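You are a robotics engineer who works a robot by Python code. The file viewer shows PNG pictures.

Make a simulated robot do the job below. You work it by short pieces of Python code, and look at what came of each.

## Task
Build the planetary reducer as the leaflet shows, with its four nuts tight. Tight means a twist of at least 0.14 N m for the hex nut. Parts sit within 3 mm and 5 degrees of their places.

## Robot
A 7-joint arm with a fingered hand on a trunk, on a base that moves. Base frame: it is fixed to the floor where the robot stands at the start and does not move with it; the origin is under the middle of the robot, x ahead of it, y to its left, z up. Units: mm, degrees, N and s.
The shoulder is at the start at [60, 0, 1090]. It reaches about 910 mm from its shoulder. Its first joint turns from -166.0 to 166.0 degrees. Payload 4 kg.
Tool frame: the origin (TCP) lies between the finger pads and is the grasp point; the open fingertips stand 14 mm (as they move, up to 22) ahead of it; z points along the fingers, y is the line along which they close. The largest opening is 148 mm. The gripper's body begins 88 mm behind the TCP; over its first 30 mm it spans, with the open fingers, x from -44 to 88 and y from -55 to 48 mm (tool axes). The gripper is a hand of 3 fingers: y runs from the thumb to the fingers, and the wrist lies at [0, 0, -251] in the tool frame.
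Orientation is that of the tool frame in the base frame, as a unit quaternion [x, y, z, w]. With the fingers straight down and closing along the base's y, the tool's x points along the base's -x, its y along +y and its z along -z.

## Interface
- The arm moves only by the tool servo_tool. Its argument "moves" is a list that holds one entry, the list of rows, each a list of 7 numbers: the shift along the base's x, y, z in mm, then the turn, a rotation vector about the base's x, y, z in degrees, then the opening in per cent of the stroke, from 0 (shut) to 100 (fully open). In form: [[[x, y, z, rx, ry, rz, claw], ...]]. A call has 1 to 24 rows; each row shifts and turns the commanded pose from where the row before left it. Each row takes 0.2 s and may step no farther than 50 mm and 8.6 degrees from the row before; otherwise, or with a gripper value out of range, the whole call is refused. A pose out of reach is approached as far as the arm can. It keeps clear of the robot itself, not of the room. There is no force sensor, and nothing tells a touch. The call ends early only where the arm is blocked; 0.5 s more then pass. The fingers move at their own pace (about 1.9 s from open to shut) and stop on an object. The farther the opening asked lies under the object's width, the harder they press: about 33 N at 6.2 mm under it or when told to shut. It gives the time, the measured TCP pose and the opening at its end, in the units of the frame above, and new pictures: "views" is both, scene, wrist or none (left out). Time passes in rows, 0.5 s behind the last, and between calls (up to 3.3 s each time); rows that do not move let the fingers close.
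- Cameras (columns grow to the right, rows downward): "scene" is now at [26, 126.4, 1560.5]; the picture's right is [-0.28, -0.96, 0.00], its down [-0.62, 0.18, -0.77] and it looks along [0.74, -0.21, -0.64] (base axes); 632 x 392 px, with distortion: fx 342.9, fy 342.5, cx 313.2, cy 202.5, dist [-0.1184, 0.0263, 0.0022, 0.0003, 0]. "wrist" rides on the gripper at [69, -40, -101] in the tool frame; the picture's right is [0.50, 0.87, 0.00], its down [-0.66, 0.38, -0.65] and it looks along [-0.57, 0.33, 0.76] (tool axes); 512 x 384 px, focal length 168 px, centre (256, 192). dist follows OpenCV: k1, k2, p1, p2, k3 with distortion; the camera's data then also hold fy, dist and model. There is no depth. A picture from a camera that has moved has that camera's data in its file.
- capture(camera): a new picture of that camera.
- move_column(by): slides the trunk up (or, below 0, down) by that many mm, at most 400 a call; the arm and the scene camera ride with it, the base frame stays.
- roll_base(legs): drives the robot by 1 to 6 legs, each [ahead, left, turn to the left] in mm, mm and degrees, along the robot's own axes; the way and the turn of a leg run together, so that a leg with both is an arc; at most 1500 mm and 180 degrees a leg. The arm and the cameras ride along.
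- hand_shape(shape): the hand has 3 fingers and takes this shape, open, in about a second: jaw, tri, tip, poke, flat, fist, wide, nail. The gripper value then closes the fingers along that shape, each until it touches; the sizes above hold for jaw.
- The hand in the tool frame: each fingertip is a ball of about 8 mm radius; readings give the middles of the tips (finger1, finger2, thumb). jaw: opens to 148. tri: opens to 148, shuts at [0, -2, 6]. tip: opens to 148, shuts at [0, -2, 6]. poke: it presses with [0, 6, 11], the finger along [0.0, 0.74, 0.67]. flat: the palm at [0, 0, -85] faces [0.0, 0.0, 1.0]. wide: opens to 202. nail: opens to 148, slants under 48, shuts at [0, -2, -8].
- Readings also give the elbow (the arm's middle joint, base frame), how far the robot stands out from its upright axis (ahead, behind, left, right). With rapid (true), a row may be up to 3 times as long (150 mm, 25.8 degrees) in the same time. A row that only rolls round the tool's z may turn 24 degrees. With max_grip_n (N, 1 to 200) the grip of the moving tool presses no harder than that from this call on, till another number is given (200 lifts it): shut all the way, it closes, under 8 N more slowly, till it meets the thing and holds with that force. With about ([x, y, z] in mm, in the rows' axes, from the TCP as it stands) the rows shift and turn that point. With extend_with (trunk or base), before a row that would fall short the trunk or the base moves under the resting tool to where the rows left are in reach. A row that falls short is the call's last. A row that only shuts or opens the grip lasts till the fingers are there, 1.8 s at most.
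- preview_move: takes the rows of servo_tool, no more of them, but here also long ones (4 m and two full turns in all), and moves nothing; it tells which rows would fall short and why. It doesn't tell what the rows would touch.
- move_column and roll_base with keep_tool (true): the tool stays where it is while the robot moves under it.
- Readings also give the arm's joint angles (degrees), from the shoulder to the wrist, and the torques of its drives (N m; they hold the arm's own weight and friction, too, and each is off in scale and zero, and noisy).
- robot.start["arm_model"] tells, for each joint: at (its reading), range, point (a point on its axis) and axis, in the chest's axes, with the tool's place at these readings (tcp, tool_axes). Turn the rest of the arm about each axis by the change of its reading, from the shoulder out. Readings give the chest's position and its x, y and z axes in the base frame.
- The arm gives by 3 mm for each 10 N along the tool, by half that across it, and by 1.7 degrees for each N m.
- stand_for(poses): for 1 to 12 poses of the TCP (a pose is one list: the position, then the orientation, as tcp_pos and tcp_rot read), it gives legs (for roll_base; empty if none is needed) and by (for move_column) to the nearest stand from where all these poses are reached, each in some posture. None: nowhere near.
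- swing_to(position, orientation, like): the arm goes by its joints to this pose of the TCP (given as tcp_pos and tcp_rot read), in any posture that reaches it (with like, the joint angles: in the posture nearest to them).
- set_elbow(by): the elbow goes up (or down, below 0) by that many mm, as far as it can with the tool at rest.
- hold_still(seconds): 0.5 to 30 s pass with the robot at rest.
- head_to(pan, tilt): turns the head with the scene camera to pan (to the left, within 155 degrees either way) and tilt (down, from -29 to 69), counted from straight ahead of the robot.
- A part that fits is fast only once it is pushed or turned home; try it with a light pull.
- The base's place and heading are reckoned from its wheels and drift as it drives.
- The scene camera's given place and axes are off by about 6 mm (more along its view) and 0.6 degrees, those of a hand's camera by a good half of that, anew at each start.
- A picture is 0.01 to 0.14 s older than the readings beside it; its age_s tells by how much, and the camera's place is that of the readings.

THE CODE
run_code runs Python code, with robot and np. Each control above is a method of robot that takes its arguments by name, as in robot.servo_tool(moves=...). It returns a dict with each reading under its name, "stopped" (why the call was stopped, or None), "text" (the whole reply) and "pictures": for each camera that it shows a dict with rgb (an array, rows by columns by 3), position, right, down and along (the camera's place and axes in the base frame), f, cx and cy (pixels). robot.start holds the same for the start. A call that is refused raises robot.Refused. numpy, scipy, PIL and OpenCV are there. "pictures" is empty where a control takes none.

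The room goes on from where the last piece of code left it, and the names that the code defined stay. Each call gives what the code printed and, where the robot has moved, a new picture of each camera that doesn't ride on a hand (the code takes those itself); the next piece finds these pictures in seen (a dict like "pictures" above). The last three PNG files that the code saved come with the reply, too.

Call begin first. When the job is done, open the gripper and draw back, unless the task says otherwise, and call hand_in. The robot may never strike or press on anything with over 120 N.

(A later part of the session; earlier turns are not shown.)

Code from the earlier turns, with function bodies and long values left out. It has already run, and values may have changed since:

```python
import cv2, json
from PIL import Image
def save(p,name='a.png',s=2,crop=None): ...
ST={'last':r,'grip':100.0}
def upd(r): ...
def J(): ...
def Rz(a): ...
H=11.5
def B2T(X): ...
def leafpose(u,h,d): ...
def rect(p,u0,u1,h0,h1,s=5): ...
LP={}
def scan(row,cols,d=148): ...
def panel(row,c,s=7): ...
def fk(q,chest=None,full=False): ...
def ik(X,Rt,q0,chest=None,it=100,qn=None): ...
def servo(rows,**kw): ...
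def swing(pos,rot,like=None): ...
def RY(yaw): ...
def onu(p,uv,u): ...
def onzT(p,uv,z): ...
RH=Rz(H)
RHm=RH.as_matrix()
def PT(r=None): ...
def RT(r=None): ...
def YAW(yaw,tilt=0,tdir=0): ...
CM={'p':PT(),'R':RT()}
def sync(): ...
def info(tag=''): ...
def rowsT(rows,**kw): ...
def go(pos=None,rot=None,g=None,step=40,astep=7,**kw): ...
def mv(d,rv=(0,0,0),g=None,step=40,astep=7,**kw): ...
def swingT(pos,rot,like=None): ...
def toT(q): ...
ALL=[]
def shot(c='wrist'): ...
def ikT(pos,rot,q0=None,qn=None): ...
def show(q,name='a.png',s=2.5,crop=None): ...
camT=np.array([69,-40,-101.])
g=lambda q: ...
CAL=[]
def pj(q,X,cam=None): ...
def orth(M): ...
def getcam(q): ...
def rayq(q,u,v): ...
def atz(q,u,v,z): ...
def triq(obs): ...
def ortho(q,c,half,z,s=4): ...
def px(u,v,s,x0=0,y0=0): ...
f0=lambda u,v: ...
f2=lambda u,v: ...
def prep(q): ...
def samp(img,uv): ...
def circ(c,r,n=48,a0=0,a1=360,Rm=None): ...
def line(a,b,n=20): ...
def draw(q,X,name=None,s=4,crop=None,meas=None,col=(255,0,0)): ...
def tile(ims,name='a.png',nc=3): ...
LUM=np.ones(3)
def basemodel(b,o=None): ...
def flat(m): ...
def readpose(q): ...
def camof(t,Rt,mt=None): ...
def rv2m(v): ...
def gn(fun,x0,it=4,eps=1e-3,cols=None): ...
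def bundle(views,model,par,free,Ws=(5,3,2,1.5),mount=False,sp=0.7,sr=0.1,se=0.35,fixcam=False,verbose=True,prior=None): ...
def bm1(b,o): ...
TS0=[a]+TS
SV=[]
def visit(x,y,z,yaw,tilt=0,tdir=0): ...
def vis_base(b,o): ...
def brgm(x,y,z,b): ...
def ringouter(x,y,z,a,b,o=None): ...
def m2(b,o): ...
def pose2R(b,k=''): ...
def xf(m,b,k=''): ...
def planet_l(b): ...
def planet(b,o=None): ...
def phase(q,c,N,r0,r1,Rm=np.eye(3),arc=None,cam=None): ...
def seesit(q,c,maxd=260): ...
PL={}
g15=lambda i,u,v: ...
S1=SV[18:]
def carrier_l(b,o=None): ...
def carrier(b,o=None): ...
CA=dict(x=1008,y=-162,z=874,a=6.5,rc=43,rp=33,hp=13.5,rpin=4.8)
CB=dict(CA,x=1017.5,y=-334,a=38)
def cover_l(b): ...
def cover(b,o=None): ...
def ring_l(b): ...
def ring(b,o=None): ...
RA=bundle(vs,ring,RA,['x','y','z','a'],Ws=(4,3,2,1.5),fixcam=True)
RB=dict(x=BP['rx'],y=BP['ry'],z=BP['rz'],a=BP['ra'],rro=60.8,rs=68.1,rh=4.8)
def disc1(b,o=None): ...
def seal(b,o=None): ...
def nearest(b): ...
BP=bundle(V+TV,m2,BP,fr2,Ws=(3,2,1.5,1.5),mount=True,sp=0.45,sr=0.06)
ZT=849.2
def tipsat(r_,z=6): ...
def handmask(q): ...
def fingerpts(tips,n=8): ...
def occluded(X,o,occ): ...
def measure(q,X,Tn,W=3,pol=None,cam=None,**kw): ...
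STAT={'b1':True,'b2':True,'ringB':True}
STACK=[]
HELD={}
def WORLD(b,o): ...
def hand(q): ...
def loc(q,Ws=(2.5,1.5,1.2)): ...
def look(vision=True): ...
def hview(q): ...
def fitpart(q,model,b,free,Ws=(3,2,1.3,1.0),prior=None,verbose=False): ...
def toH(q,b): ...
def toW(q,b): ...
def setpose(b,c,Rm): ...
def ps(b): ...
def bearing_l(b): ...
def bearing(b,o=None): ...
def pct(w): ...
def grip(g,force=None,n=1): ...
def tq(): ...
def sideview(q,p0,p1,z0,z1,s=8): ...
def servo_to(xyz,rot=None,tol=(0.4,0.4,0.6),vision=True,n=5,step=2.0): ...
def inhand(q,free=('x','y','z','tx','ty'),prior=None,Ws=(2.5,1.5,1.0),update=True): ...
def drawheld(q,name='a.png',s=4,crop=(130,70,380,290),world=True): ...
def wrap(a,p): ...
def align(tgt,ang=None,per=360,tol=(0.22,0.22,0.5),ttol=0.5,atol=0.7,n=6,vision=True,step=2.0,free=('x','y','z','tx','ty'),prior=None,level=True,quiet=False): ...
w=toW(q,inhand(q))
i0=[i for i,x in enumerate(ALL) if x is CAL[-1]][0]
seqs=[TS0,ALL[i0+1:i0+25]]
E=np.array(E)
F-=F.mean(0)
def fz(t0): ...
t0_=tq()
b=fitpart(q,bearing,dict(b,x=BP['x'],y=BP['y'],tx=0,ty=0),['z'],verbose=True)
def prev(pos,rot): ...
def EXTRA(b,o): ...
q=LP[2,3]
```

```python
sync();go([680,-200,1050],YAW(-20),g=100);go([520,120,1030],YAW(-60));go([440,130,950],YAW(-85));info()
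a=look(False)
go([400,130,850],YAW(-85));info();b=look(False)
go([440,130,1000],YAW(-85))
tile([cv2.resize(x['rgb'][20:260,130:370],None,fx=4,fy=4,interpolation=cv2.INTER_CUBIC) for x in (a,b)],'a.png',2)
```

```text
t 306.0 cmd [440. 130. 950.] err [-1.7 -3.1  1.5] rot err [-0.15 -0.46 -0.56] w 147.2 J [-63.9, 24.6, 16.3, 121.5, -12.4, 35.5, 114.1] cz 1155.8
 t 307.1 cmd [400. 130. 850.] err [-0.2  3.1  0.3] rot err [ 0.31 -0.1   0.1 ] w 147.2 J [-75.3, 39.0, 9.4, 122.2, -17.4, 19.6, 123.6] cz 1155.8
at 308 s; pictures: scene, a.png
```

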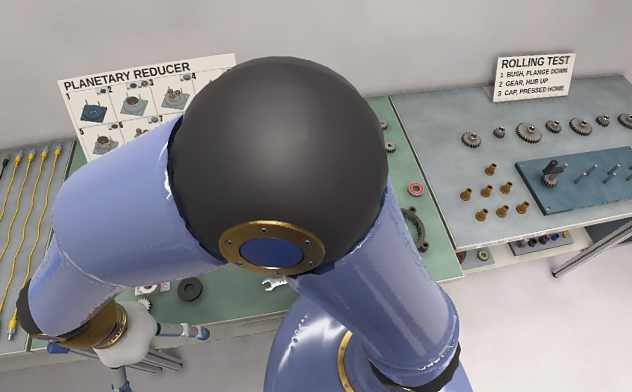

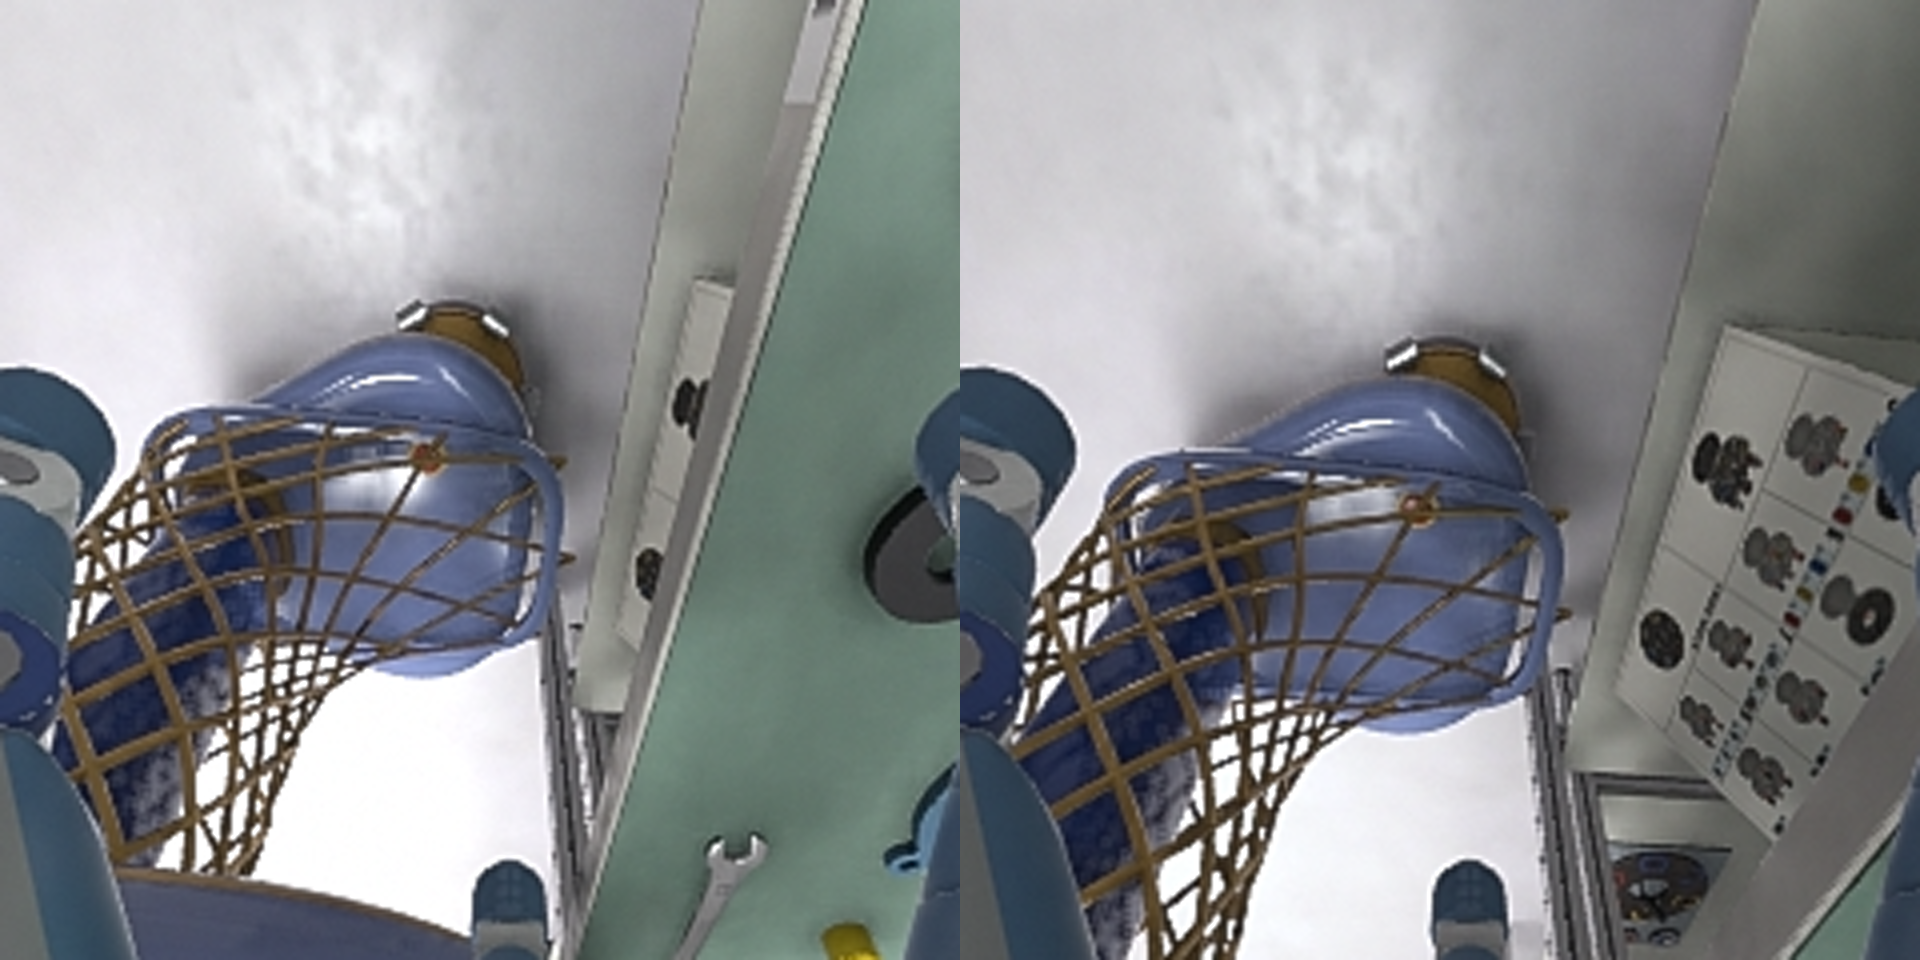

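```python
fa=lambda u,v:px(u,v,4,130,20);fb=lambda u,v:px(u-960,v,4,130,20)
for n,x,y in [('spike',(576,559),(1571,614)),('spike2',(567,461),(1570,514)),('shelf corner',(578,708),(1570,771)),('leaflet',(695,279),(1728,325)),('jewel',(427,457),(1416,509))]:
    print(n,triq([(a,*fa(*x)),(b,*fb(*y))]))
for z in (240,260,280): print(z,[atz(a,*fa(*x),z)[:2] for x in[(576,559),(600,559),(563,520),(640,330)]],[atz(b,*fb(*x),z)[:2] for x in[(1571,614),(1606,614),(1562,560),(1680,310)]])
print([atz(b,*fb(*x),z)[:2] for x,z in[((1528,700),250),((1550,700),250),((1565,668),0)]])
```

```text
spike (array([ 573.14, -264.75,  227.65]), [[-0.1, 0.1], [0.1, -0.1]])
spike2 (array([ 536.25, -111.05,  263.6 ]), [[0.1, -0.1], [-0.1, 0.1]])
shelf corner (array([ 597.91, -456.75,  324.75]), [[-0.0, 0.0], [0.0, -0.0]])
leaflet (array([625.23,  95.98, 314.27]), [[0.1, -0.2], [-0.1, 0.3]])
jewel (array([ 367.96, -119.13,  266.34]), [[-0.1, 0.1], [0.1, -0.1]])
240 [array([ 571.46, -257.11]), array([ 604.38, -254.48]), array([ 545.44, -200.48]), array([597.69,  31.37])] [array([ 569.56, -257.09]), array([ 613.84, -252.86]), array([ 543.55, -181.37]), array([603.72,  91.2 ])]
260 [array([ 567.98, -245.6 ]), array([ 600.08, -243.04]), array([ 542.6 , -190.37]), array([593.56,  35.75])] [array([ 564.52, -243.8 ]), array([ 607.55, -239.69]), array([ 539.25, -170.21]), array([597.72,  94.66])]
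280 [array([ 564.49, -234.09]), array([ 595.78, -231.59]), array([ 539.75, -180.26]), array([589.42,  40.12])] [array([ 559.49, -230.51]), array([ 601.26, -226.52]), array([ 534.95, -159.06]), array([591.72,  98.11])]
[array([ 535.79, -398.67]), array([ 566.31, -395.73]), array([ 642.4 , -534.27])]
at 308 s; pictures: none, as the robot has not moved
```

```python
sync();go([540,100,1050],YAW(-50));go([760,-280,1020],YAW(0))
r=upd(robot.roll_base(legs=[[13,-8,0]]));print(r['stopped'],r['robot x, y, heading'],B2T(r['chest position']))
OFF=np.zeros(3)
def setframe(h,off):
    global H,RH,RHm,OFF
    H=h;RH=Rz(H);RHm=RH.as_matrix();OFF=np.array(off,float)
def B2T(X): return RHm.T@np.array(X,float)-OFF
def T2Bv(X): return RHm@(np.array(X,float)+OFF)
def toT(q):
    q=dict(q)
    for k in('right','down','along'): q[k]=RHm.T@np.array(q[k],float)
    q['position']=B2T(q['position']);return q
def swingT(pos,rot,like=None):
    r=swing(T2Bv(pos),RH*rot,like); CM['p']=np.array(pos,float);CM['R']=rot; return r
def ikT(pos,rot,q0=None,qn=None): return ik(T2Bv(pos),RH*rot,J() if q0 is None else q0,qn=qn)
def register(poses):
    vs=[]
    for x,y,z,yaw in poses:
        sync();go([x,y,z],YAW(yaw));q=shot()
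        bundle([q],WORLD,BP,[],Ws=(7,5,3,2,1.5),verbose=False,sp=4,sr=0.6);vs.append(q)
    da=np.mean([q['D'][5] for q in vs]);Rd=Rz(da).as_matrix()
    dt=np.array([q['tool'][0]-Rd@readpose(q)[0] for q in vs]);print(np.array([q['D'] for q in vs]),dt.std(0))
    setframe(H-da,Rd@OFF-dt.mean(0));print(H,OFF);sync();return vs
RG=register([(800,-300,1010,0),(817,-301,985,-45),(817,-301,1000,-90),(790,-301,985,45),(817,-301,985,0),(850,-320,990,-30)])
q=look();print(q['D'],B2T(ST['last']['chest position']))
BP.update(ix=BP['x'],iy=BP['y'],iz=881.2)
BP=bundle(RG,lambda b,o:brgm(b['ix'],b['iy'],b['iz'],b),BP,['ix','iy','iz'],Ws=(2,1.5,1),fixcam=True)
```

```text
None [355.4, -185.2, 11.1] [ 309.42 -253.78 1154.3 ]
[[ 0.47  0.22 -0.92  0.09  0.07 -0.01]
 [ 0.25  0.26 -0.69  0.02 -0.    0.1 ]
 [ 0.06  0.46 -0.03  0.05  0.06  0.05]
 [ 0.97 -0.01 -0.17 -0.06 -0.   -0.01]
 [-0.27  1.    0.37  0.08  0.04 -0.04]
 [-0.44 -0.35  0.68  0.06 -0.    0.07]] [0.47 0.42 0.56]
11.471461930125326 [-0.02  0.14  0.13]
[-0.55 -0.52  0.71  0.01  0.02  0.02] [ 309.94 -253.95 1153.77]
ix=816.61(0.09) iy=-301.47(0.07) iz=881.43(0.24) | n,med [43.83  0.12]
at 327 s; pictures: scene
```

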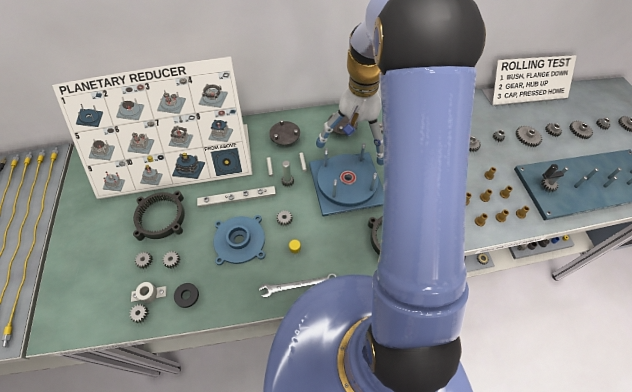

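```python
print(triq([(S1[3],*g15(3,395,685)),(S1[4],*g15(4,1109,470))]),atz(S1[3],*g15(3,464,493),ZT+3))
STAT['bin']=True
CA.update(rc=44.4,rp=33,hp=14.3,rpin=4.75);CB.update(rc=44.4,rp=33,hp=14.3,rpin=4.75)
yA=CA['a']+60
go([900,-230,1000],YAW(yA),g=pct(112));go([CA['x'],CA['y']-10,960]);go([CA['x'],CA['y'],920]);info()
q=look();print(q['D']);b=fitpart(q,carrier,CA,['x','y','a'],verbose=True)
vs=[q]+CA['vs']
b=bundle(vs,carrier,b,['x','y','z','a','hp','rc'],Ws=(1.5,1.2),fixcam=True)
drawheld(q,'b.png',2.5,crop=(0,0,512,330));draw(q,flat(carrier(b))[0],'a.png',6);
```

```text
(array([1075.42,  -57.73,  859.3 ]), [[-0.2, 0.3], [-0.2, -0.6]]) [888.77 -55.46 852.2 ]
 t 332.5 cmd [1007.9 -162.3  920. ] err [-0.8  0.3  2.2] rot err [ 0.09  0.14 -0.15] w 108.0 J [-2.6, 69.5, 17.3, 40.0, -17.0, 72.3, -113.4] cz 1153.9
[-0.    0.02  0.    0.    0.   -0.  ]
x=1008.30(0.12) y=-162.53(0.11) a=8.14(0.28) | n,med [77.    0.27]
x=1008.16(0.11) y=-162.37(0.07) z=870.96(0.22) a=7.62(0.18) hp=14.44(0.25) rc=44.58(0.09) | n,med [68.25  0.21]
at 332 s; pictures: scene, b.png, a.png
```

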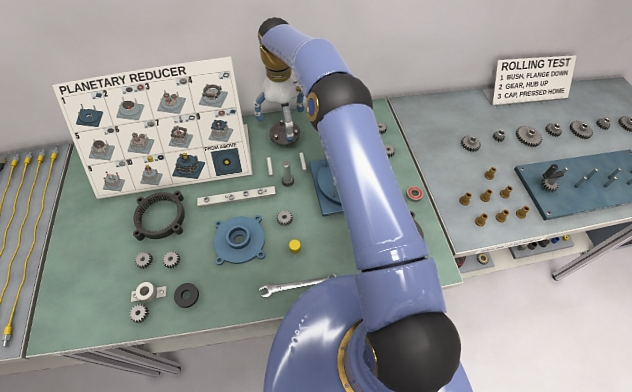

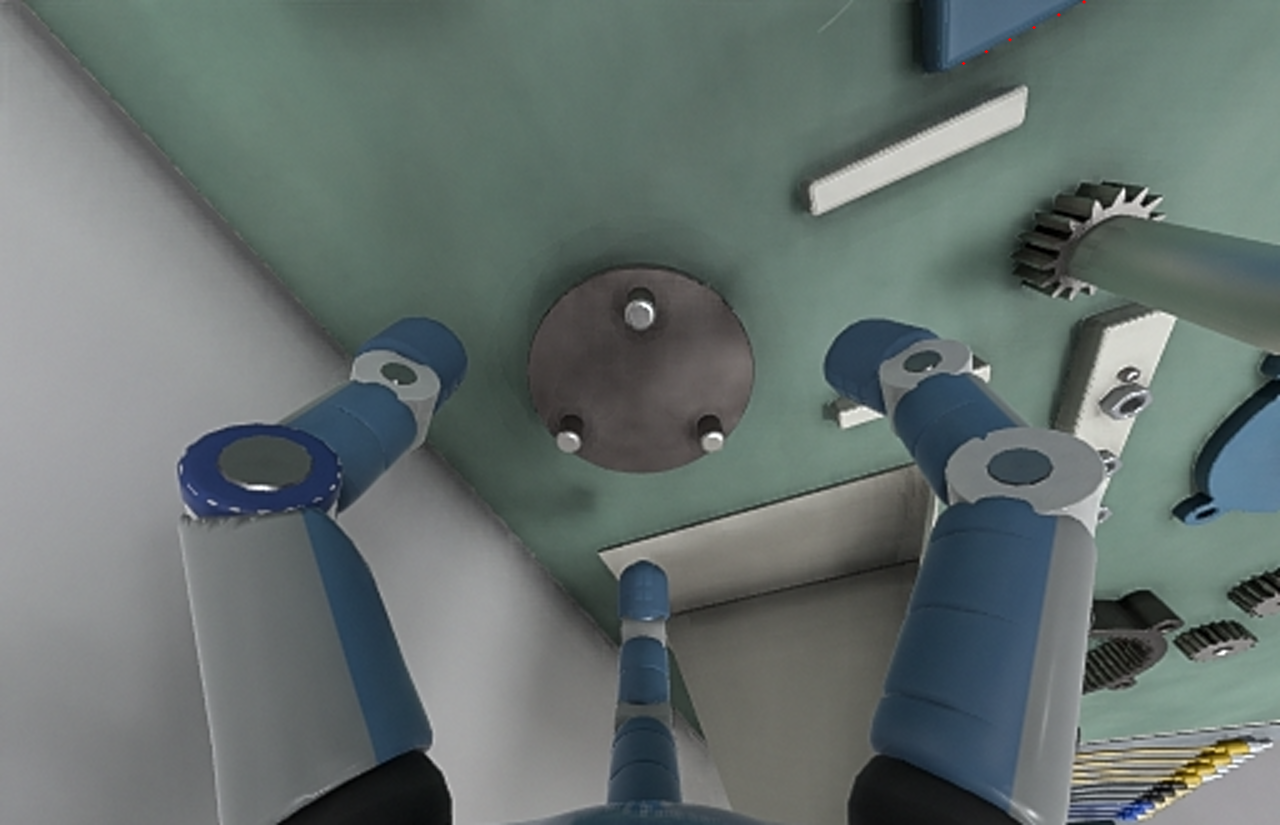

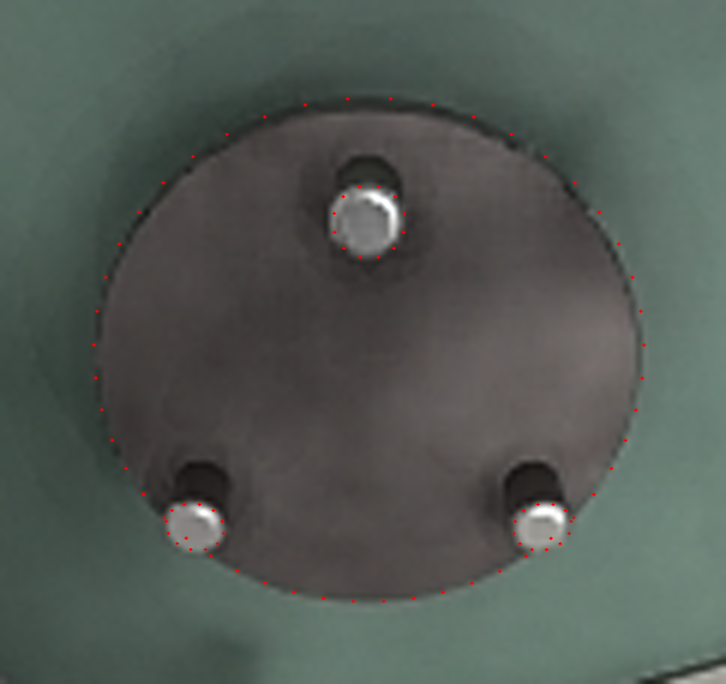

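```python
def sil(r_,z0,z1,ol,n=48):
    X,Tn=circ([0,0,z1],r_,n)
    if ol is not None:
        facing=((np.round(ol[:2]/4)*4-X[:,:2])*X[:,:2]).sum(1)>0
        X[facing,2]=z0
    return X,Tn
def oloc(b,o): return None if o is None else pose2R(b).T@(o-np.array([b['x'],b['y'],b['z']]))
def carrier(b,o=None):
    out=[sil(b['rc'],-b['th'],0,oloc(b,o),60)+(b.get('pol',np.array([0.3,1,0.8])),'disc')]
    for k in range(3): out.append(circ(Rz(120*k).apply([b['rp'],0,b['hp']]),b['rpin'],12)+(-LUM,'pin'))
    return xf(out,b)
b['th']=6.
b=bundle(vs,carrier,b,['x','y','z','a','hp','rc','th','rpin'],Ws=(1.5,1.2,1),fixcam=True)
CB['th']=6.
bundle(CB['vs'],carrier,CB,['x','y','z','a','hp','rc','th','rpin'],Ws=(1.5,1.2,1),fixcam=True);
```

```text
x=1008.14(0.10) y=-162.38(0.07) z=871.94(0.28) a=7.60(0.18) hp=13.50(0.31) rc=44.06(0.13) th=3.91(0.73) rpin=4.62(0.07) | n,med [77.25  0.17]
x=1018.29(0.07) y=-333.39(0.05) z=871.11(0.16) a=37.24(0.12) hp=13.33(0.17) rc=43.95(0.09) th=5.08(0.47) rpin=4.84(0.05) | n,med [71.71  0.19]
at 332 s; pictures: none, as the robot has not moved
```

```python
CA.update(x=b['x'],y=b['y'],a=b['a'],z=871.4,hp=13.4,rc=44.0,th=5.,rpin=4.75);CB.update(x=1018.29,y=-333.39,a=37.24,z=871.2,hp=13.4,rc=44.0,th=5.,rpin=4.75)
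def approach(part,model,z,yaw,free=('x','y','a'),tol=(0.5,0.5,0.6),n=6,step=2.0,vision=False,off=(0,0)):
    "bring the TCP over a resting part, steering by the part itself"
    for i in range(n+1):
        q=look(vision);b=fitpart(q,model,part,list(free));tgt=np.array([b['x']+off[0],b['y']+off[1],z]);e=tgt-CM['p']
        rot=YAW(yaw(b) if callable(yaw) else yaw);er=(rot*CM['R'].inv()).as_rotvec(degrees=True)
        if ((np.abs(e)<tol).all() and np.linalg.norm(er)<0.6) or i==n: break
        go(tgt,rot,step=step if np.linalg.norm(e)<25 else 6,astep=3)
    print(' approach',i,'err',e.round(2),er.round(2),ps(b));return q,b
q,b=approach(CA,carrier,890,yA,tol=(1,1,2))
grip(pct(100),200,2)
q,b=approach(CA,carrier,874,yA)
grip(0,6,3);grip(0,20,2)
q=look(False);b=fitpart(q,carrier,b,['x','y','a'],verbose=True);bh=toH(q,b);print(ps(bh))
print(ps(fitpart(hview(q),carrier,bh,['x','y','z','tx','ty','a'],verbose=True)))
draw(q,flat(carrier(b,getcam(q)[0]))[0],'a.png',5);
```

```text
approach 2 err [ 0.37 -0.55 -0.76] [ 0.02  0.19 -0.22] xyz 1007.90 -162.20 871.40 tilt 0.00 0.00 a 7.91
grip 97.7 [[50.0, 29.0, 6.2], [-50.2, 28.9, 6.1], [-0.2, -58.5, 6.1]]
 approach 2 err [-0.31 -0.46 -0.24] [-0.03  0.19  0.34] xyz 1007.95 -162.19 871.40 tilt 0.00 0.00 a 7.76
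grip 82.9 [[43.0, 24.7, 5.5], [-42.1, 23.8, 5.8], [-0.6, -49.7, 6.3]]
grip 80.9 [[41.2, 23.8, 6.2], [-41.5, 23.6, 5.9], [0.5, -48.7, 5.9]]
x=1008.00(0.11) y=-162.11(0.12) a=7.62(0.26) | n,med [69.    0.33]
xyz -0.68 -0.05 -2.58 tilt 0.15 0.09 a -59.54
x=-0.93(0.24) y=-0.21(0.11) z=-2.35(0.28) tx=0.65(0.25) ty=-0.28(0.32) a=-59.56(0.24) | n,med [66.    0.18]
xyz -0.93 -0.21 -2.35 tilt 0.65 -0.28 a -59.56
at 341 s; pictures: scene, a.png
```

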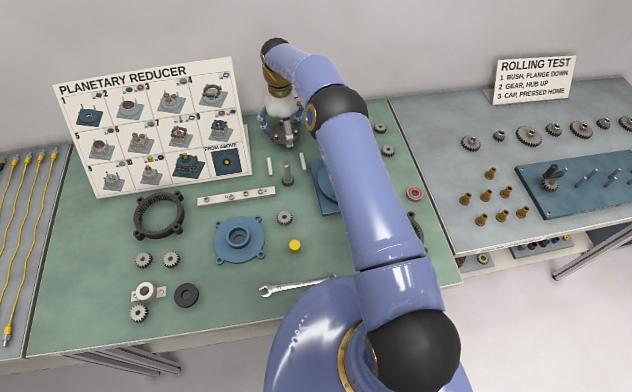

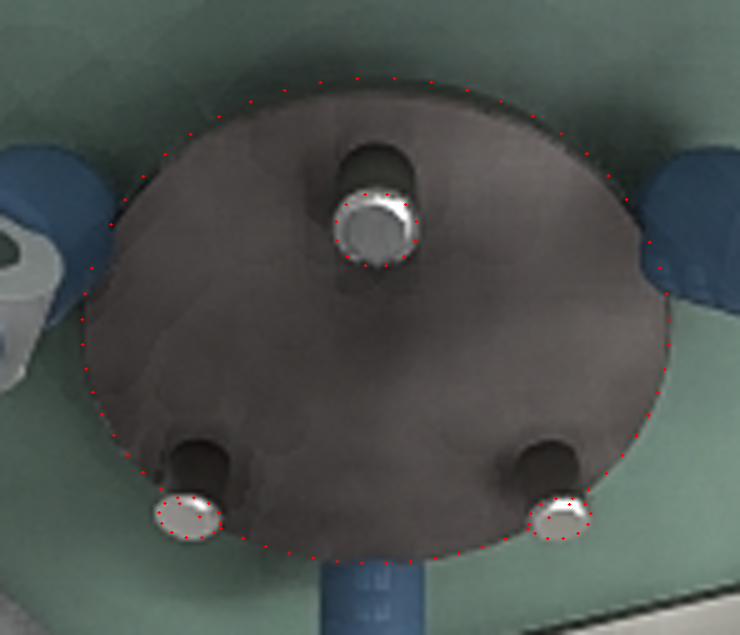

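```python
bh['pol']=0*LUM
HELD.update(b=bh,cyl=[(44,-5,0)],model=carrier)
FA=('x','y','z','tx','ty','a')
mv([0,0,16],step=4);q=look(False);print(ps(inhand(q,FA,prior={})))
mv([-15,0,80],step=16);go([930,-230,1000],YAW(35),step=25,astep=5);go([BP['ix'],BP['iy'],1000],YAW(1.5),step=25,astep=5)
q=look();print(ps(inhand(q,FA,prior={})),q['D'])
def clearance(pos,Rtool,tips,obst):
    "least gap between the finger spheres and upright cylinders (x,y,r,z0,z1)"
    S=fingerpts(tips,10);X=np.array(pos)+S[:,:3]@Rtool.as_matrix().T;best=[]
    for (cx,cy,r_,z0,z1) in obst:
        dr=np.hypot(X[:,0]-cx,X[:,1]-cy)-r_;dz=np.maximum(z0-X[:,2],X[:,2]-z1)
        d=np.where((dr>0)&(dz>0),np.hypot(dr,dz),np.maximum(dr,dz))-S[:,3];best.append(d.min())
    return np.array(best)
STUDS=[(BP['x']+BP['rs']*np.cos(np.radians(BP['a']+45+90*k)),BP['y']+BP['rs']*np.sin(np.radians(BP['a']+45+90*k)),4.0,BP['zd'],BP['zs']) for k in range(4)]
for r_ in (52,56): print(clearance([BP['ix'],BP['iy'],893],YAW(1.5),tipsat(r_),STUDS))
go([BP['ix'],BP['iy'],965],step=10);q=look();print(ps(toW(q,inhand(q,FA,prior={}))))
drawheld(q,s=3.5,crop=(90,20,420,300));
```

```text
xyz -1.10 -0.44 -2.65 tilt 0.74 -0.40 a -59.89
xyz -1.63 -0.23 -2.62 tilt -0.03 0.10 a -60.04 [-0.51 -0.01  0.11  0.02 -0.01 -0.03]
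[35.55  2.54  2.88 34.91]
[35.76  2.61  2.93 35.13]
xyz 814.32 -303.49 961.91 tilt 0.11 -0.22 a -58.33
at 349 s; pictures: scene, a.png
```

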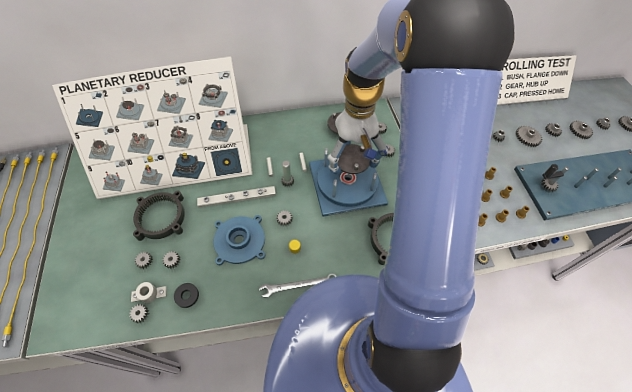

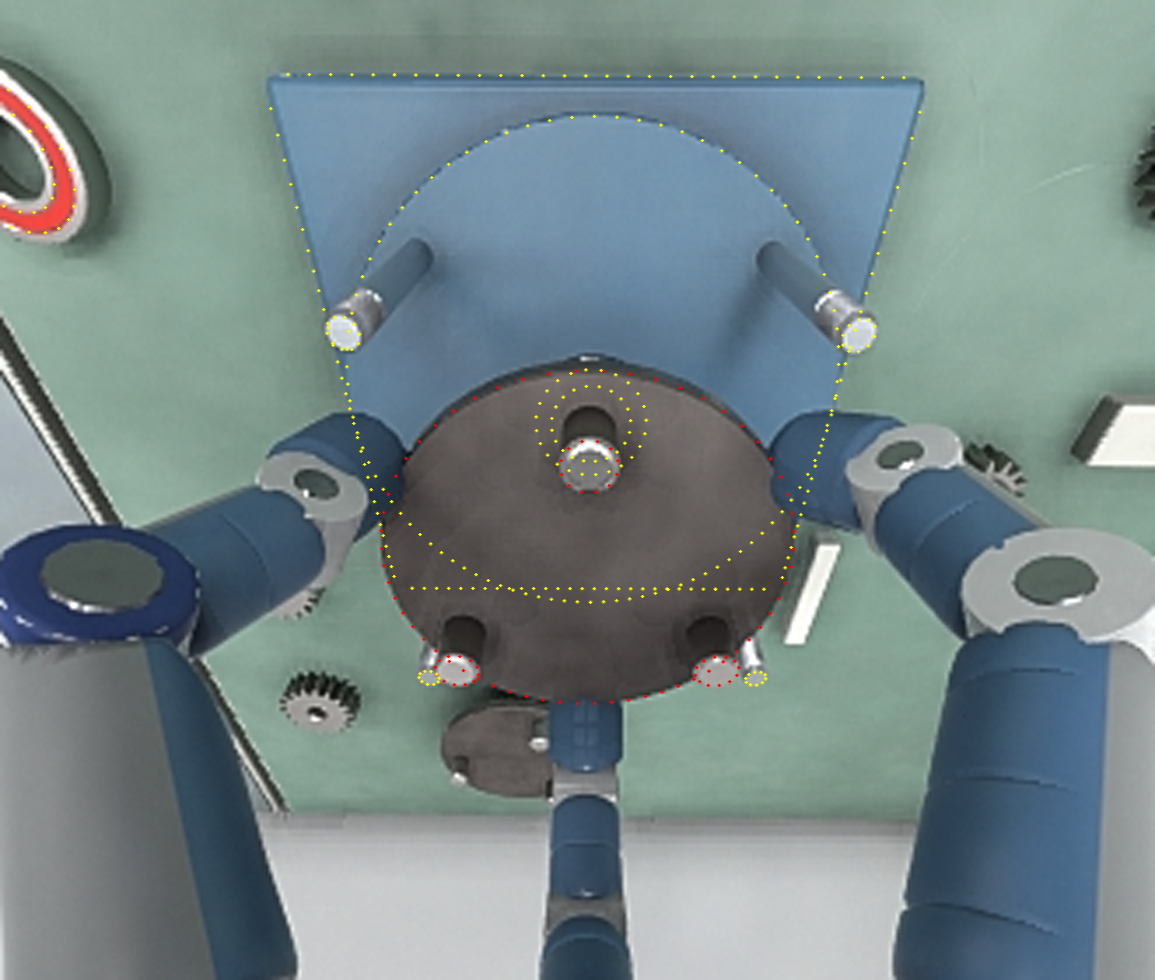

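```python
def drawheld(q,name='a.png',s=4,crop=(130,70,380,290),world=True):
    o=getcam(q)[0]
    X=flat(HELD['model'](toW(q,HELD['b']),o))[0] if HELD else np.zeros((0,3))
    Xw=flat(WORLD(BP,o))[0]
    return draw(q,X if len(X) else Xw,name,s,crop=crop,meas=pj(q,Xw) if world and len(X) else None)
PRI={'z':0.5,'tx':1.5,'ty':1.5}
C0=np.array([BP['ix'],BP['iy']])
for z in (958,940,922):
    q,w=align([*C0,z],61.5,120,tol=(0.7,0.7,1.5),free=FA,prior=PRI,quiet=True)
q,w=align([*C0,906],61.5,120,tol=(0.3,0.3,0.8),free=FA,prior=PRI,n=8)
drawheld(q,s=4,crop=(120,70,390,290));
```

```text
al 1 err [ 0.13  0.19 -1.23] rot [-0.18  0.3  -0.23] | hand xyz -1.65 -0.25 -2.72 tilt -0.11 -0.15 a -59.85
 al 1 err [-0.62 -0.25 -1.06] rot [ 0.08 -0.16  0.39] | hand xyz -1.53 -0.27 -2.74 tilt -0.14 -0.05 a -60.43
 al 3 err [-0.08  0.11 -0.06] rot [ 0.16  0.02 -0.01] | hand xyz -1.41 -0.19 -2.85 tilt -0.22 -0.25 a -60.51
 al 0 err [ -0.09   0.12 -16.02] rot [0.15 0.08 0.02] | hand xyz -1.40 -0.20 -2.88 tilt -0.20 -0.30 a -60.53
 al 1 err [1.11 0.25 0.35] rot [ 0.11 -0.   -0.01] | hand xyz -1.45 -0.20 -2.89 tilt -0.16 -0.20 a -60.51
 al 2 err [-0.41 -0.52 -0.44] rot [ 0.1   0.14 -0.11] | hand xyz -1.36 -0.19 -2.89 tilt -0.17 -0.40 a -60.42
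 al 3 err [-0.57 -0.19  0.32] rot [ 0.11  0.12 -0.  ] | hand xyz -1.39 -0.21 -2.89 tilt -0.15 -0.36 a -60.52
 al 4 err [ 0.35  0.59 -0.32] rot [ 0.06  0.09 -0.02] | hand xyz -1.40 -0.21 -2.89 tilt -0.16 -0.26 a -60.51
 al 5 err [0.22 0.59 0.03] rot [ 0.15 -0.05 -0.08] | hand xyz -1.42 -0.20 -2.83 tilt -0.22 -0.15 a -60.46
 al 6 err [-1.51 -0.28  0.31] rot [0.18 0.09 0.01] | hand xyz -1.38 -0.19 -2.83 tilt -0.25 -0.38 a -60.52
 al 7 err [-0.31 -0.72 -0.03] rot [ 0.13  0.5  -0.13] | hand xyz -1.36 -0.20 -2.91 tilt -0.20 -0.72 a -60.42
 al 8 err [ 0.66 -0.1  -0.13] rot [ 0.03 -0.51 -0.31] | hand xyz -1.47 -0.14 -2.84 tilt -0.23 -0.21 a -60.23
at 362 s; pictures: scene, a.png
```

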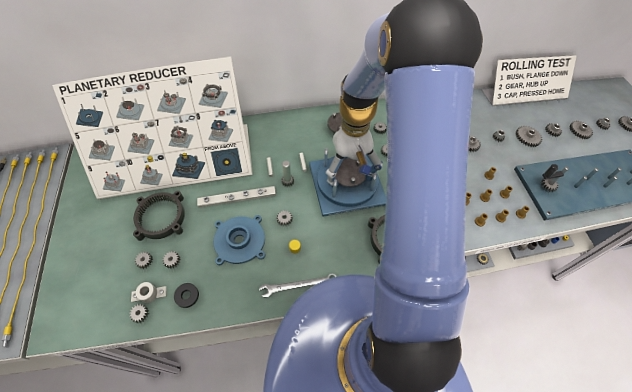

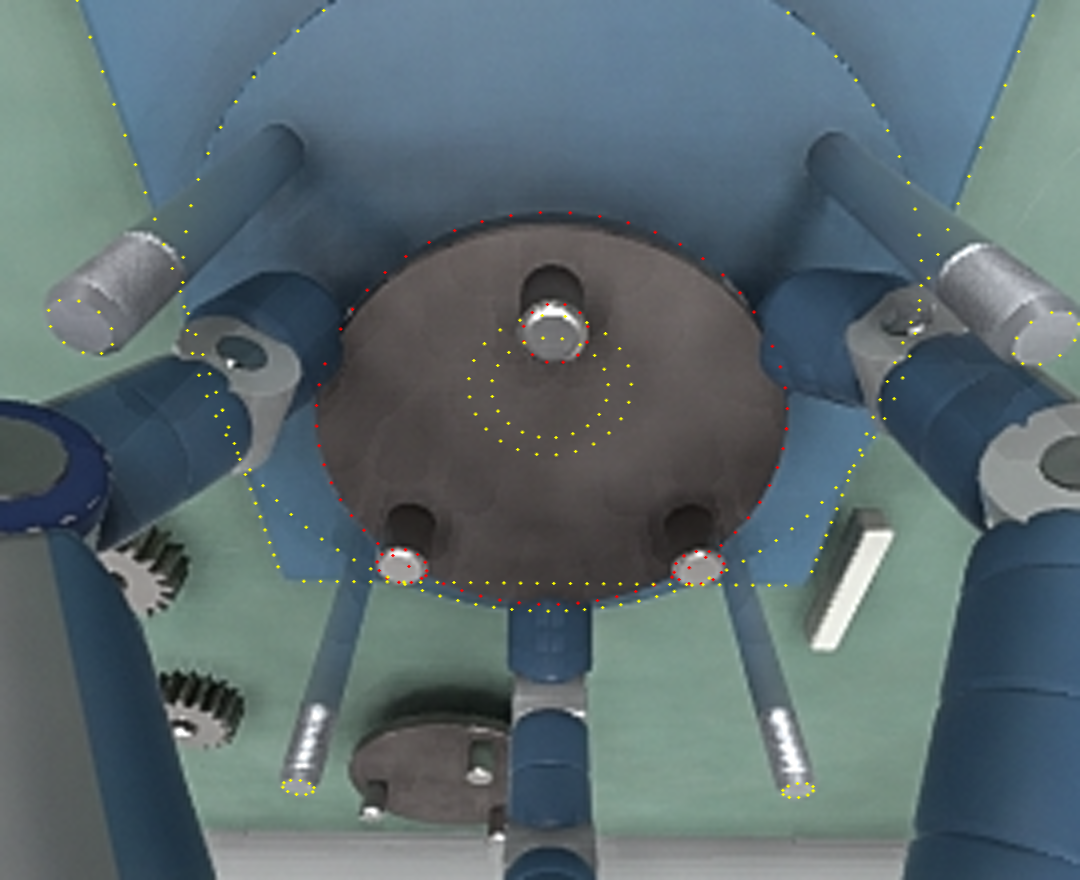

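```python
def descend(tgt,zend,dz=2.0,fmax=8,free=FA,prior=PRI,gain=0.7,t0=None,vision=True):
    "steps down to part height zend; stops on force"
    t0=tq() if t0 is None else t0
    q=look(vision);w=toW(q,inhand(q,free,prior))
    for k in range(20):
        e=(np.array(tgt[:2])-[w['x'],w['y']])*gain;d=min(dz,w['z']-zend)
        if d<0.3: break
        mv([e[0],e[1],-d],step=0.6);q=look(vision);w=toW(q,inhand(q,free,prior));f=fz(t0)
        print('  ',ps(w),'| hand z %.2f'%HELD['b']['z'],'F',f[:3].round(1))
        if f[2]>fmax: break
    return q,w,f
t0_=tq()
q,w,f=descend(C0,890.5,dz=3,fmax=6)
drawheld(q,s=4,crop=(120,70,390,290));
```

```text
xyz 815.99 -301.41 903.15 tilt -0.04 0.41 a -58.21 | hand z -2.83 F [-0.1  0.5 -0.4]
   xyz 816.82 -301.89 900.36 tilt -0.05 0.70 a -58.37 | hand z -2.79 F [-1.6  0.7  0.7]
   xyz 817.00 -302.23 898.03 tilt 0.34 0.57 a -58.36 | hand z -2.75 F [ 2.   2.  -0.7]
   xyz 816.64 -301.75 894.24 tilt 0.15 0.35 a -58.50 | hand z -2.87 F [-1.   0.7  0.2]
   xyz 816.78 -301.84 891.69 tilt 0.14 0.52 a -58.30 | hand z -2.78 F [0.4 0.2 4. ]
   xyz 816.78 -301.73 891.48 tilt 0.14 0.31 a -58.48 | hand z -2.79 F [-1.4  0.2  4.2]
   xyz 817.14 -301.39 891.00 tilt 0.08 -0.32 a -58.53 | hand z -2.85 F [2.2 0.1 5. ]
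   xyz 817.23 -301.42 890.96 tilt 0.15 -0.28 a -58.48 | hand z -2.80 F [1.  0.1 5.5]
   xyz 817.17 -301.46 890.98 tilt 0.28 -0.15 a -58.54 | hand z -2.67 F [ 2.6 -0.1  8. ]
at 372 s; pictures: scene, a.png
```

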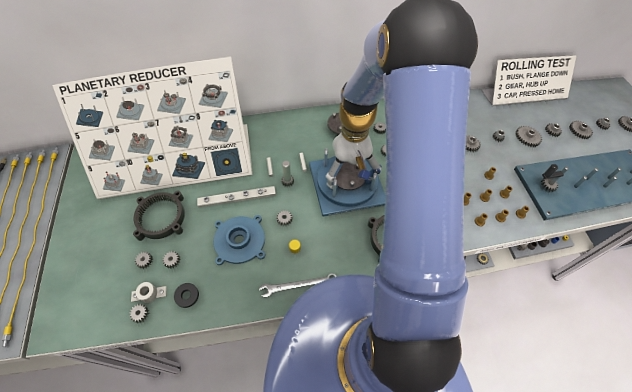

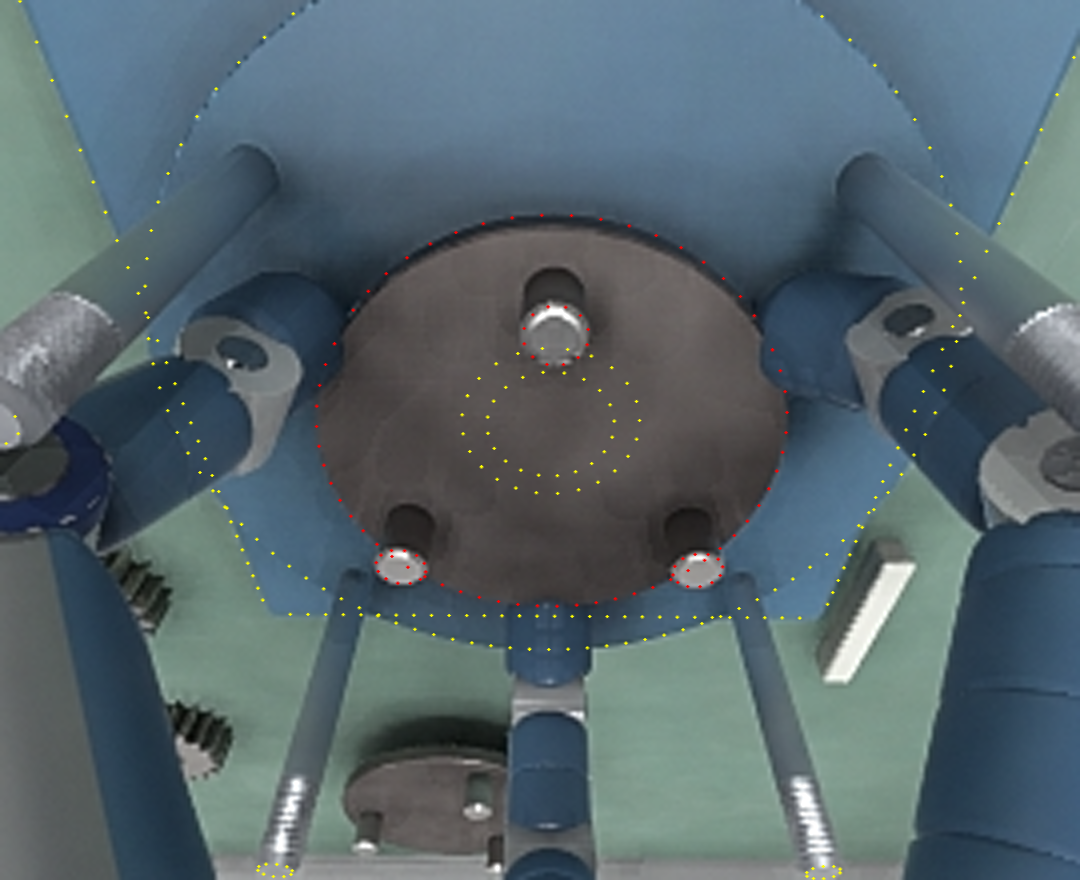

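```python
mv([0,0,2],step=1);grip(pct(97),200,2);HELD.clear();STAT['bin']=False
STACK[:]=[(BP['x'],BP['y'],45,879,887)]
mv([0,0,30],step=5);q1=look();mv([0,0,50],step=10);q2=look()
go([BP['x'],BP['y'],972],YAW(-60),g=100);q3=look();go([BP['x'],BP['y'],972],YAW(-120));q4=look()
C1=dict(w,z=887,tx=0,ty=0,a=61.5)
C1=bundle([q1,q2,q3,q4],carrier,C1,['x','y','z','a','tx','ty'],Ws=(3,2,1.3,1),fixcam=True)
tile([draw(x,flat(carrier(C1,getcam(x)[0]))[0],s=5) for x in (q1,q2,q3,q4)],'a.png',2)
```

```text
grip 97.7 [[48.5, 28.6, 6.1], [-48.7, 29.0, 6.5], [-0.5, -57.0, 5.9]]
x=816.47(0.07) y=-301.57(0.06) z=886.44(0.14) a=61.67(0.16) tx=-0.45(0.22) ty=0.33(0.23) | n,med [91.75  0.29]
at 381 s; pictures: scene, a.png
```

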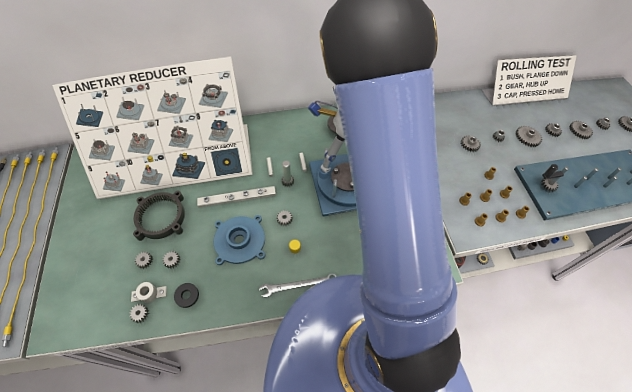

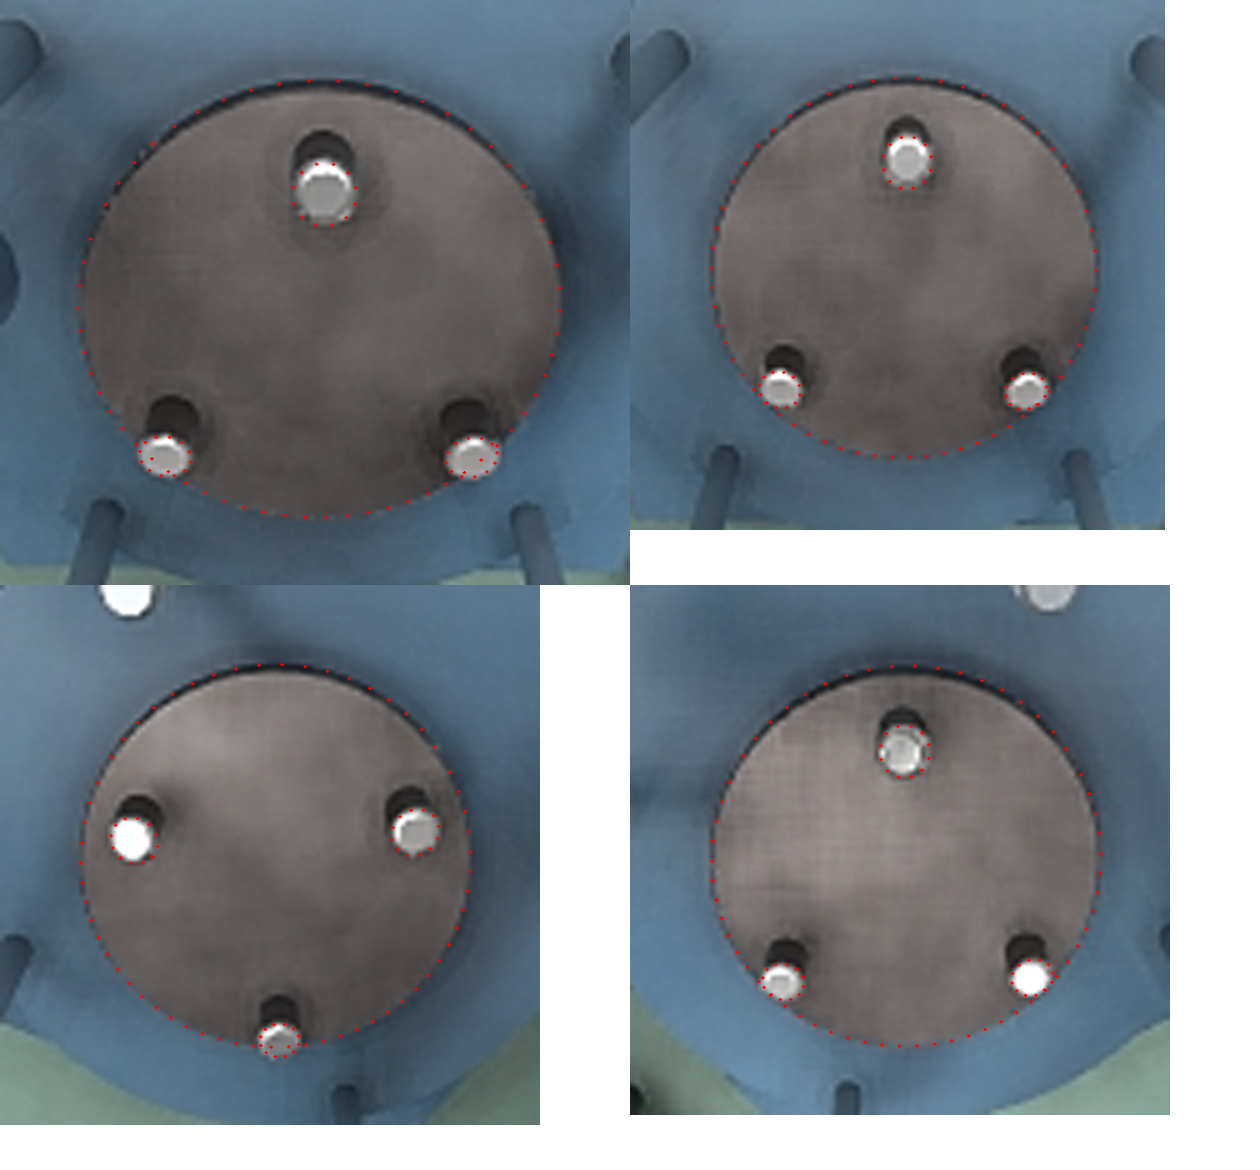

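```python
PR=360/51
def ringphase(vs,b):
    ph=[phase(q,[b['x'],b['y'],b['z']],51,50.8,52.2,pose2R(b)) for q in vs];print(np.round(ph,2).tolist())
    return np.degrees(np.angle(sum(m*np.exp(1j*51*np.radians(a_)) for a_,m in ph)))/51
RB.update(x=BP['rx'],y=BP['ry'],z=BP['rz'],a=BP['ra'])
RB['ph']=ringphase(SV[:4],RB);print('ringB tooth at',RB['ph'])
RA['ph']=ringphase(RA['vs'],RA);print('ringA tooth at',RA['ph'])
def fr_(rb,k,phi,abase=None): return ((BP['a'] if abase is None else abase)+90*k+rb['ph']-phi)/PR%1
print([round(fr_(RB,k,C1['a']),2) for k in range(4)])
def pinxy(C,k): return np.array([C['x'],C['y']])+33*np.array([np.cos(np.radians(C['a']+120*k)),np.sin(np.radians(C['a']+120*k))])
for k in range(3):
    others=[(*pinxy(C1,j),20,886,900.7) for j in range(3) if j!=k]
    print(k,pinxy(C1,k),[(y_,round(min(clearance([*pinxy(C1,k),903+dz],YAW(y_),tipsat(r_),STUDS+others).min() for r_ in(27,32) for dz in (0,10,20,30,40)),1)) for y_ in range(-58,62,6)])
im=ortho(SV[1],[RB['x'],RB['y']],75,RB['z'],6).copy()
for i in range(51):
    t_=np.radians(RB['a']+RB['ph']+PR*i);cv2.circle(im,(int(450-6*50*np.sin(t_)),int(450-6*50*np.cos(t_))),2,(255,0,0),-1)
Image.fromarray(im).save('a.png')
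```

```text
[[-0.05, 0.3], [0.02, 0.32], [-0.02, 0.26], [-0.03, 0.32]]
ringB tooth at -0.01907501703091949
[[-1.18, 0.1], [0.02, 0.18], [1.77, 0.05]]
ringA tooth at -0.19791527260620437
[np.float64(0.47), np.float64(0.22), np.float64(0.97), np.float64(0.72)]
0 [ 832.13 -272.52] [(-58, np.float64(3.1)), (-52, np.float64(0.1)), (-46, np.float64(-2.4)), (-40, np.float64(-4.3)), (-34, np.float64(-5.4)), (-28, np.float64(-5.8)), (-22, np.float64(-5.3)), (-16, np.float64(-4.1)), (-10, np.float64(-2.2)), (-4, np.float64(0.4)), (2, np.float64(3.1)), (8, np.float64(0.1)), (14, np.float64(-2.4)), (20, np.float64(-4.8)), (26, np.float64(-8.8)), (32, np.float64(-12.7)), (38, np.float64(-10.3)), (44, np.float64(-6.3)), (50, np.float64(-3.0)), (56, np.float64(0.4))]
1 [ 783.48 -302.53] [(-58, np.float64(3.1)), (-52, np.float64(0.1)), (-46, np.float64(-2.4)), (-40, np.float64(-4.3)), (-34, np.float64(-5.4)), (-28, np.float64(-5.8)), (-22, np.float64(-5.3)), (-16, np.float64(-10.6)), (-10, np.float64(-12.6)), (-4, np.float64(-7.3)), (2, np.float64(-3.3)), (8, np.float64(-8.5)), (14, np.float64(-13.3)), (20, np.float64(-9.4)), (26, np.float64(-5.4)), (32, np.float64(-5.8)), (38, np.float64(-5.3)), (44, np.float64(-4.1)), (50, np.float64(-2.2)), (56, np.float64(0.4))]
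2 [ 833.8  -329.65] [(-58, np.float64(3.1)), (-52, np.float64(0.1)), (-46, np.float64(-3.9)), (-40, np.float64(-6.5)), (-34, np.float64(-10.4)), (-28, np.float64(-12.6)), (-22, np.float64(-8.7)), (-16, np.float64(-4.8)), (-10, np.float64(-2.2)), (-4, np.float64(0.4)), (2, np.float64(3.1)), (8, np.float64(0.1)), (14, np.float64(-2.4)), (20, np.float64(-4.3)), (26, np.float64(-5.4)), (32, np.float64(-5.8)), (38, np.float64(-5.3)), (44, np.float64(-4.1)), (50, np.float64(-2.2)), (56, np.float64(0.4))]
at 381 s; pictures: a.png
```

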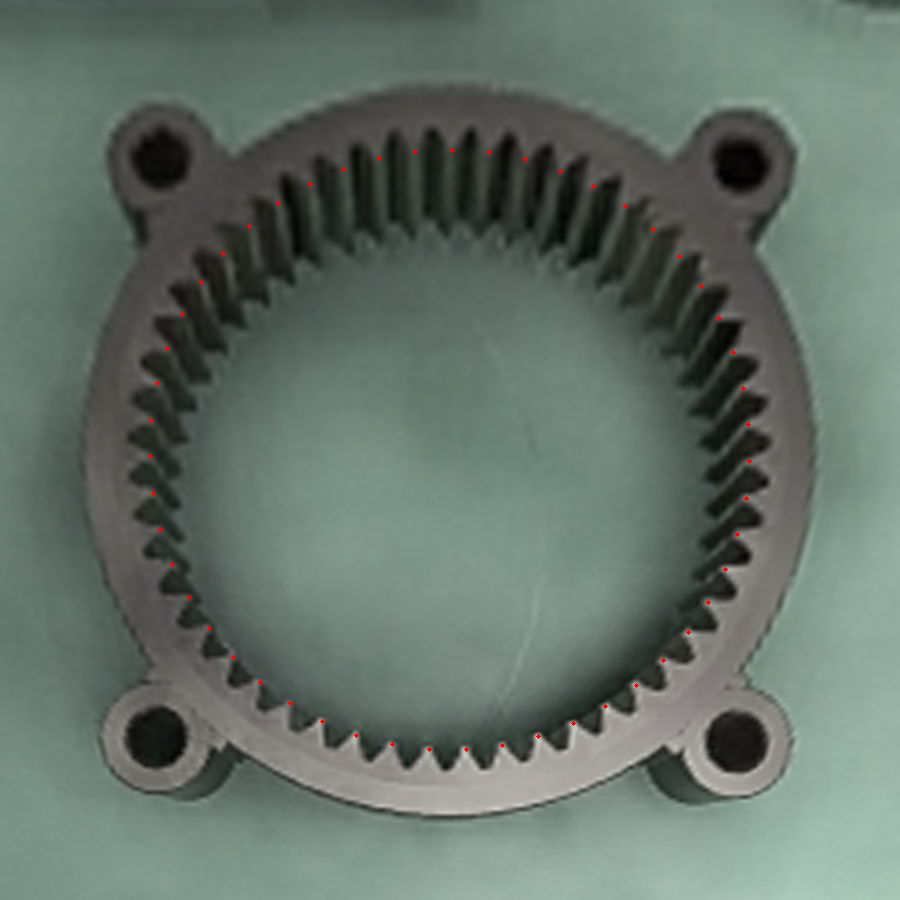

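```python
for b in PL.values(): b.update(z=863.5,rr=15.68,hw=1.08,rb=5.65)
def EXTRA(b,o): return EXT(o)
EXT=lambda o:[]
def findplanet(q,b):
    b=fitpart(q,lambda b,o:planet(b)[1:],b,['x','y'],Ws=(5,3,2))
    a_,m=phase(q,[b['x'],b['y'],b['z']],18,17,19);b['a']=b['a']+wrap(a_-b['a'],20)
    return fitpart(q,planet,b,['x','y','a'],Ws=(1.5,1.2))
def pickplanet(name,yaw0,zt=985,wopen=56,force=15):
    b=PL[name];yf=lambda b:yaw0+wrap(b['a']+10-yaw0,20)
    sync();go([b['x'],b['y'],zt],YAW(yf(b)),g=pct(wopen),step=35);go([b['x'],b['y'],900],step=20)
    q=look(False);b=findplanet(q,b)
    go([b['x'],b['y'],882],YAW(yf(b)),step=6);q=look(False);b=findplanet(q,b)
    q,b=approach(b,planet,865.6,yf,tol=(0.6,0.6,0.7))
    grip(0,6,2);grip(0,force,2)
    q=look(False);b=fitpart(q,planet,b,['x','y','a'],Ws=(2,1.5,1.2));bh=toH(q,b);print(ps(b),'|',ps(bh))
    HELD.update(b=bh,cyl=[(20,-14.3,0)],model=planet)
    mv([0,0,20],step=4);q=look(False);print(ps(inhand(q,FA,prior={'z':0.3},Ws=(2,1.3,1))))
    return q
q=pickplanet('pl4',-50)
drawheld(q,s=7,crop=(190,130,320,250),world=False);
```

```text
approach 4 err [-0.5   0.52 -0.15] [-0.12 -0.12 -0.25] xyz 740.71 -126.17 863.50 tilt 0.00 0.00 a 2.69
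grip 33.4 [[22.4, 13.2, 5.6], [-20.7, 11.2, 5.7], [-0.3, -24.6, 6.1]]
grip 34.1 [[20.2, 11.4, 5.1], [-20.7, 11.2, 5.7], [0.5, -23.7, 6.4]]
xyz 741.10 -126.54 863.50 tilt 0.00 0.00 a 3.22 | xyz -0.30 0.21 -1.83 tilt 0.07 -0.20 a 50.26
xyz -0.09 0.06 -1.89 tilt 1.67 1.03 a 50.10
at 393 s; pictures: scene, a.png
```

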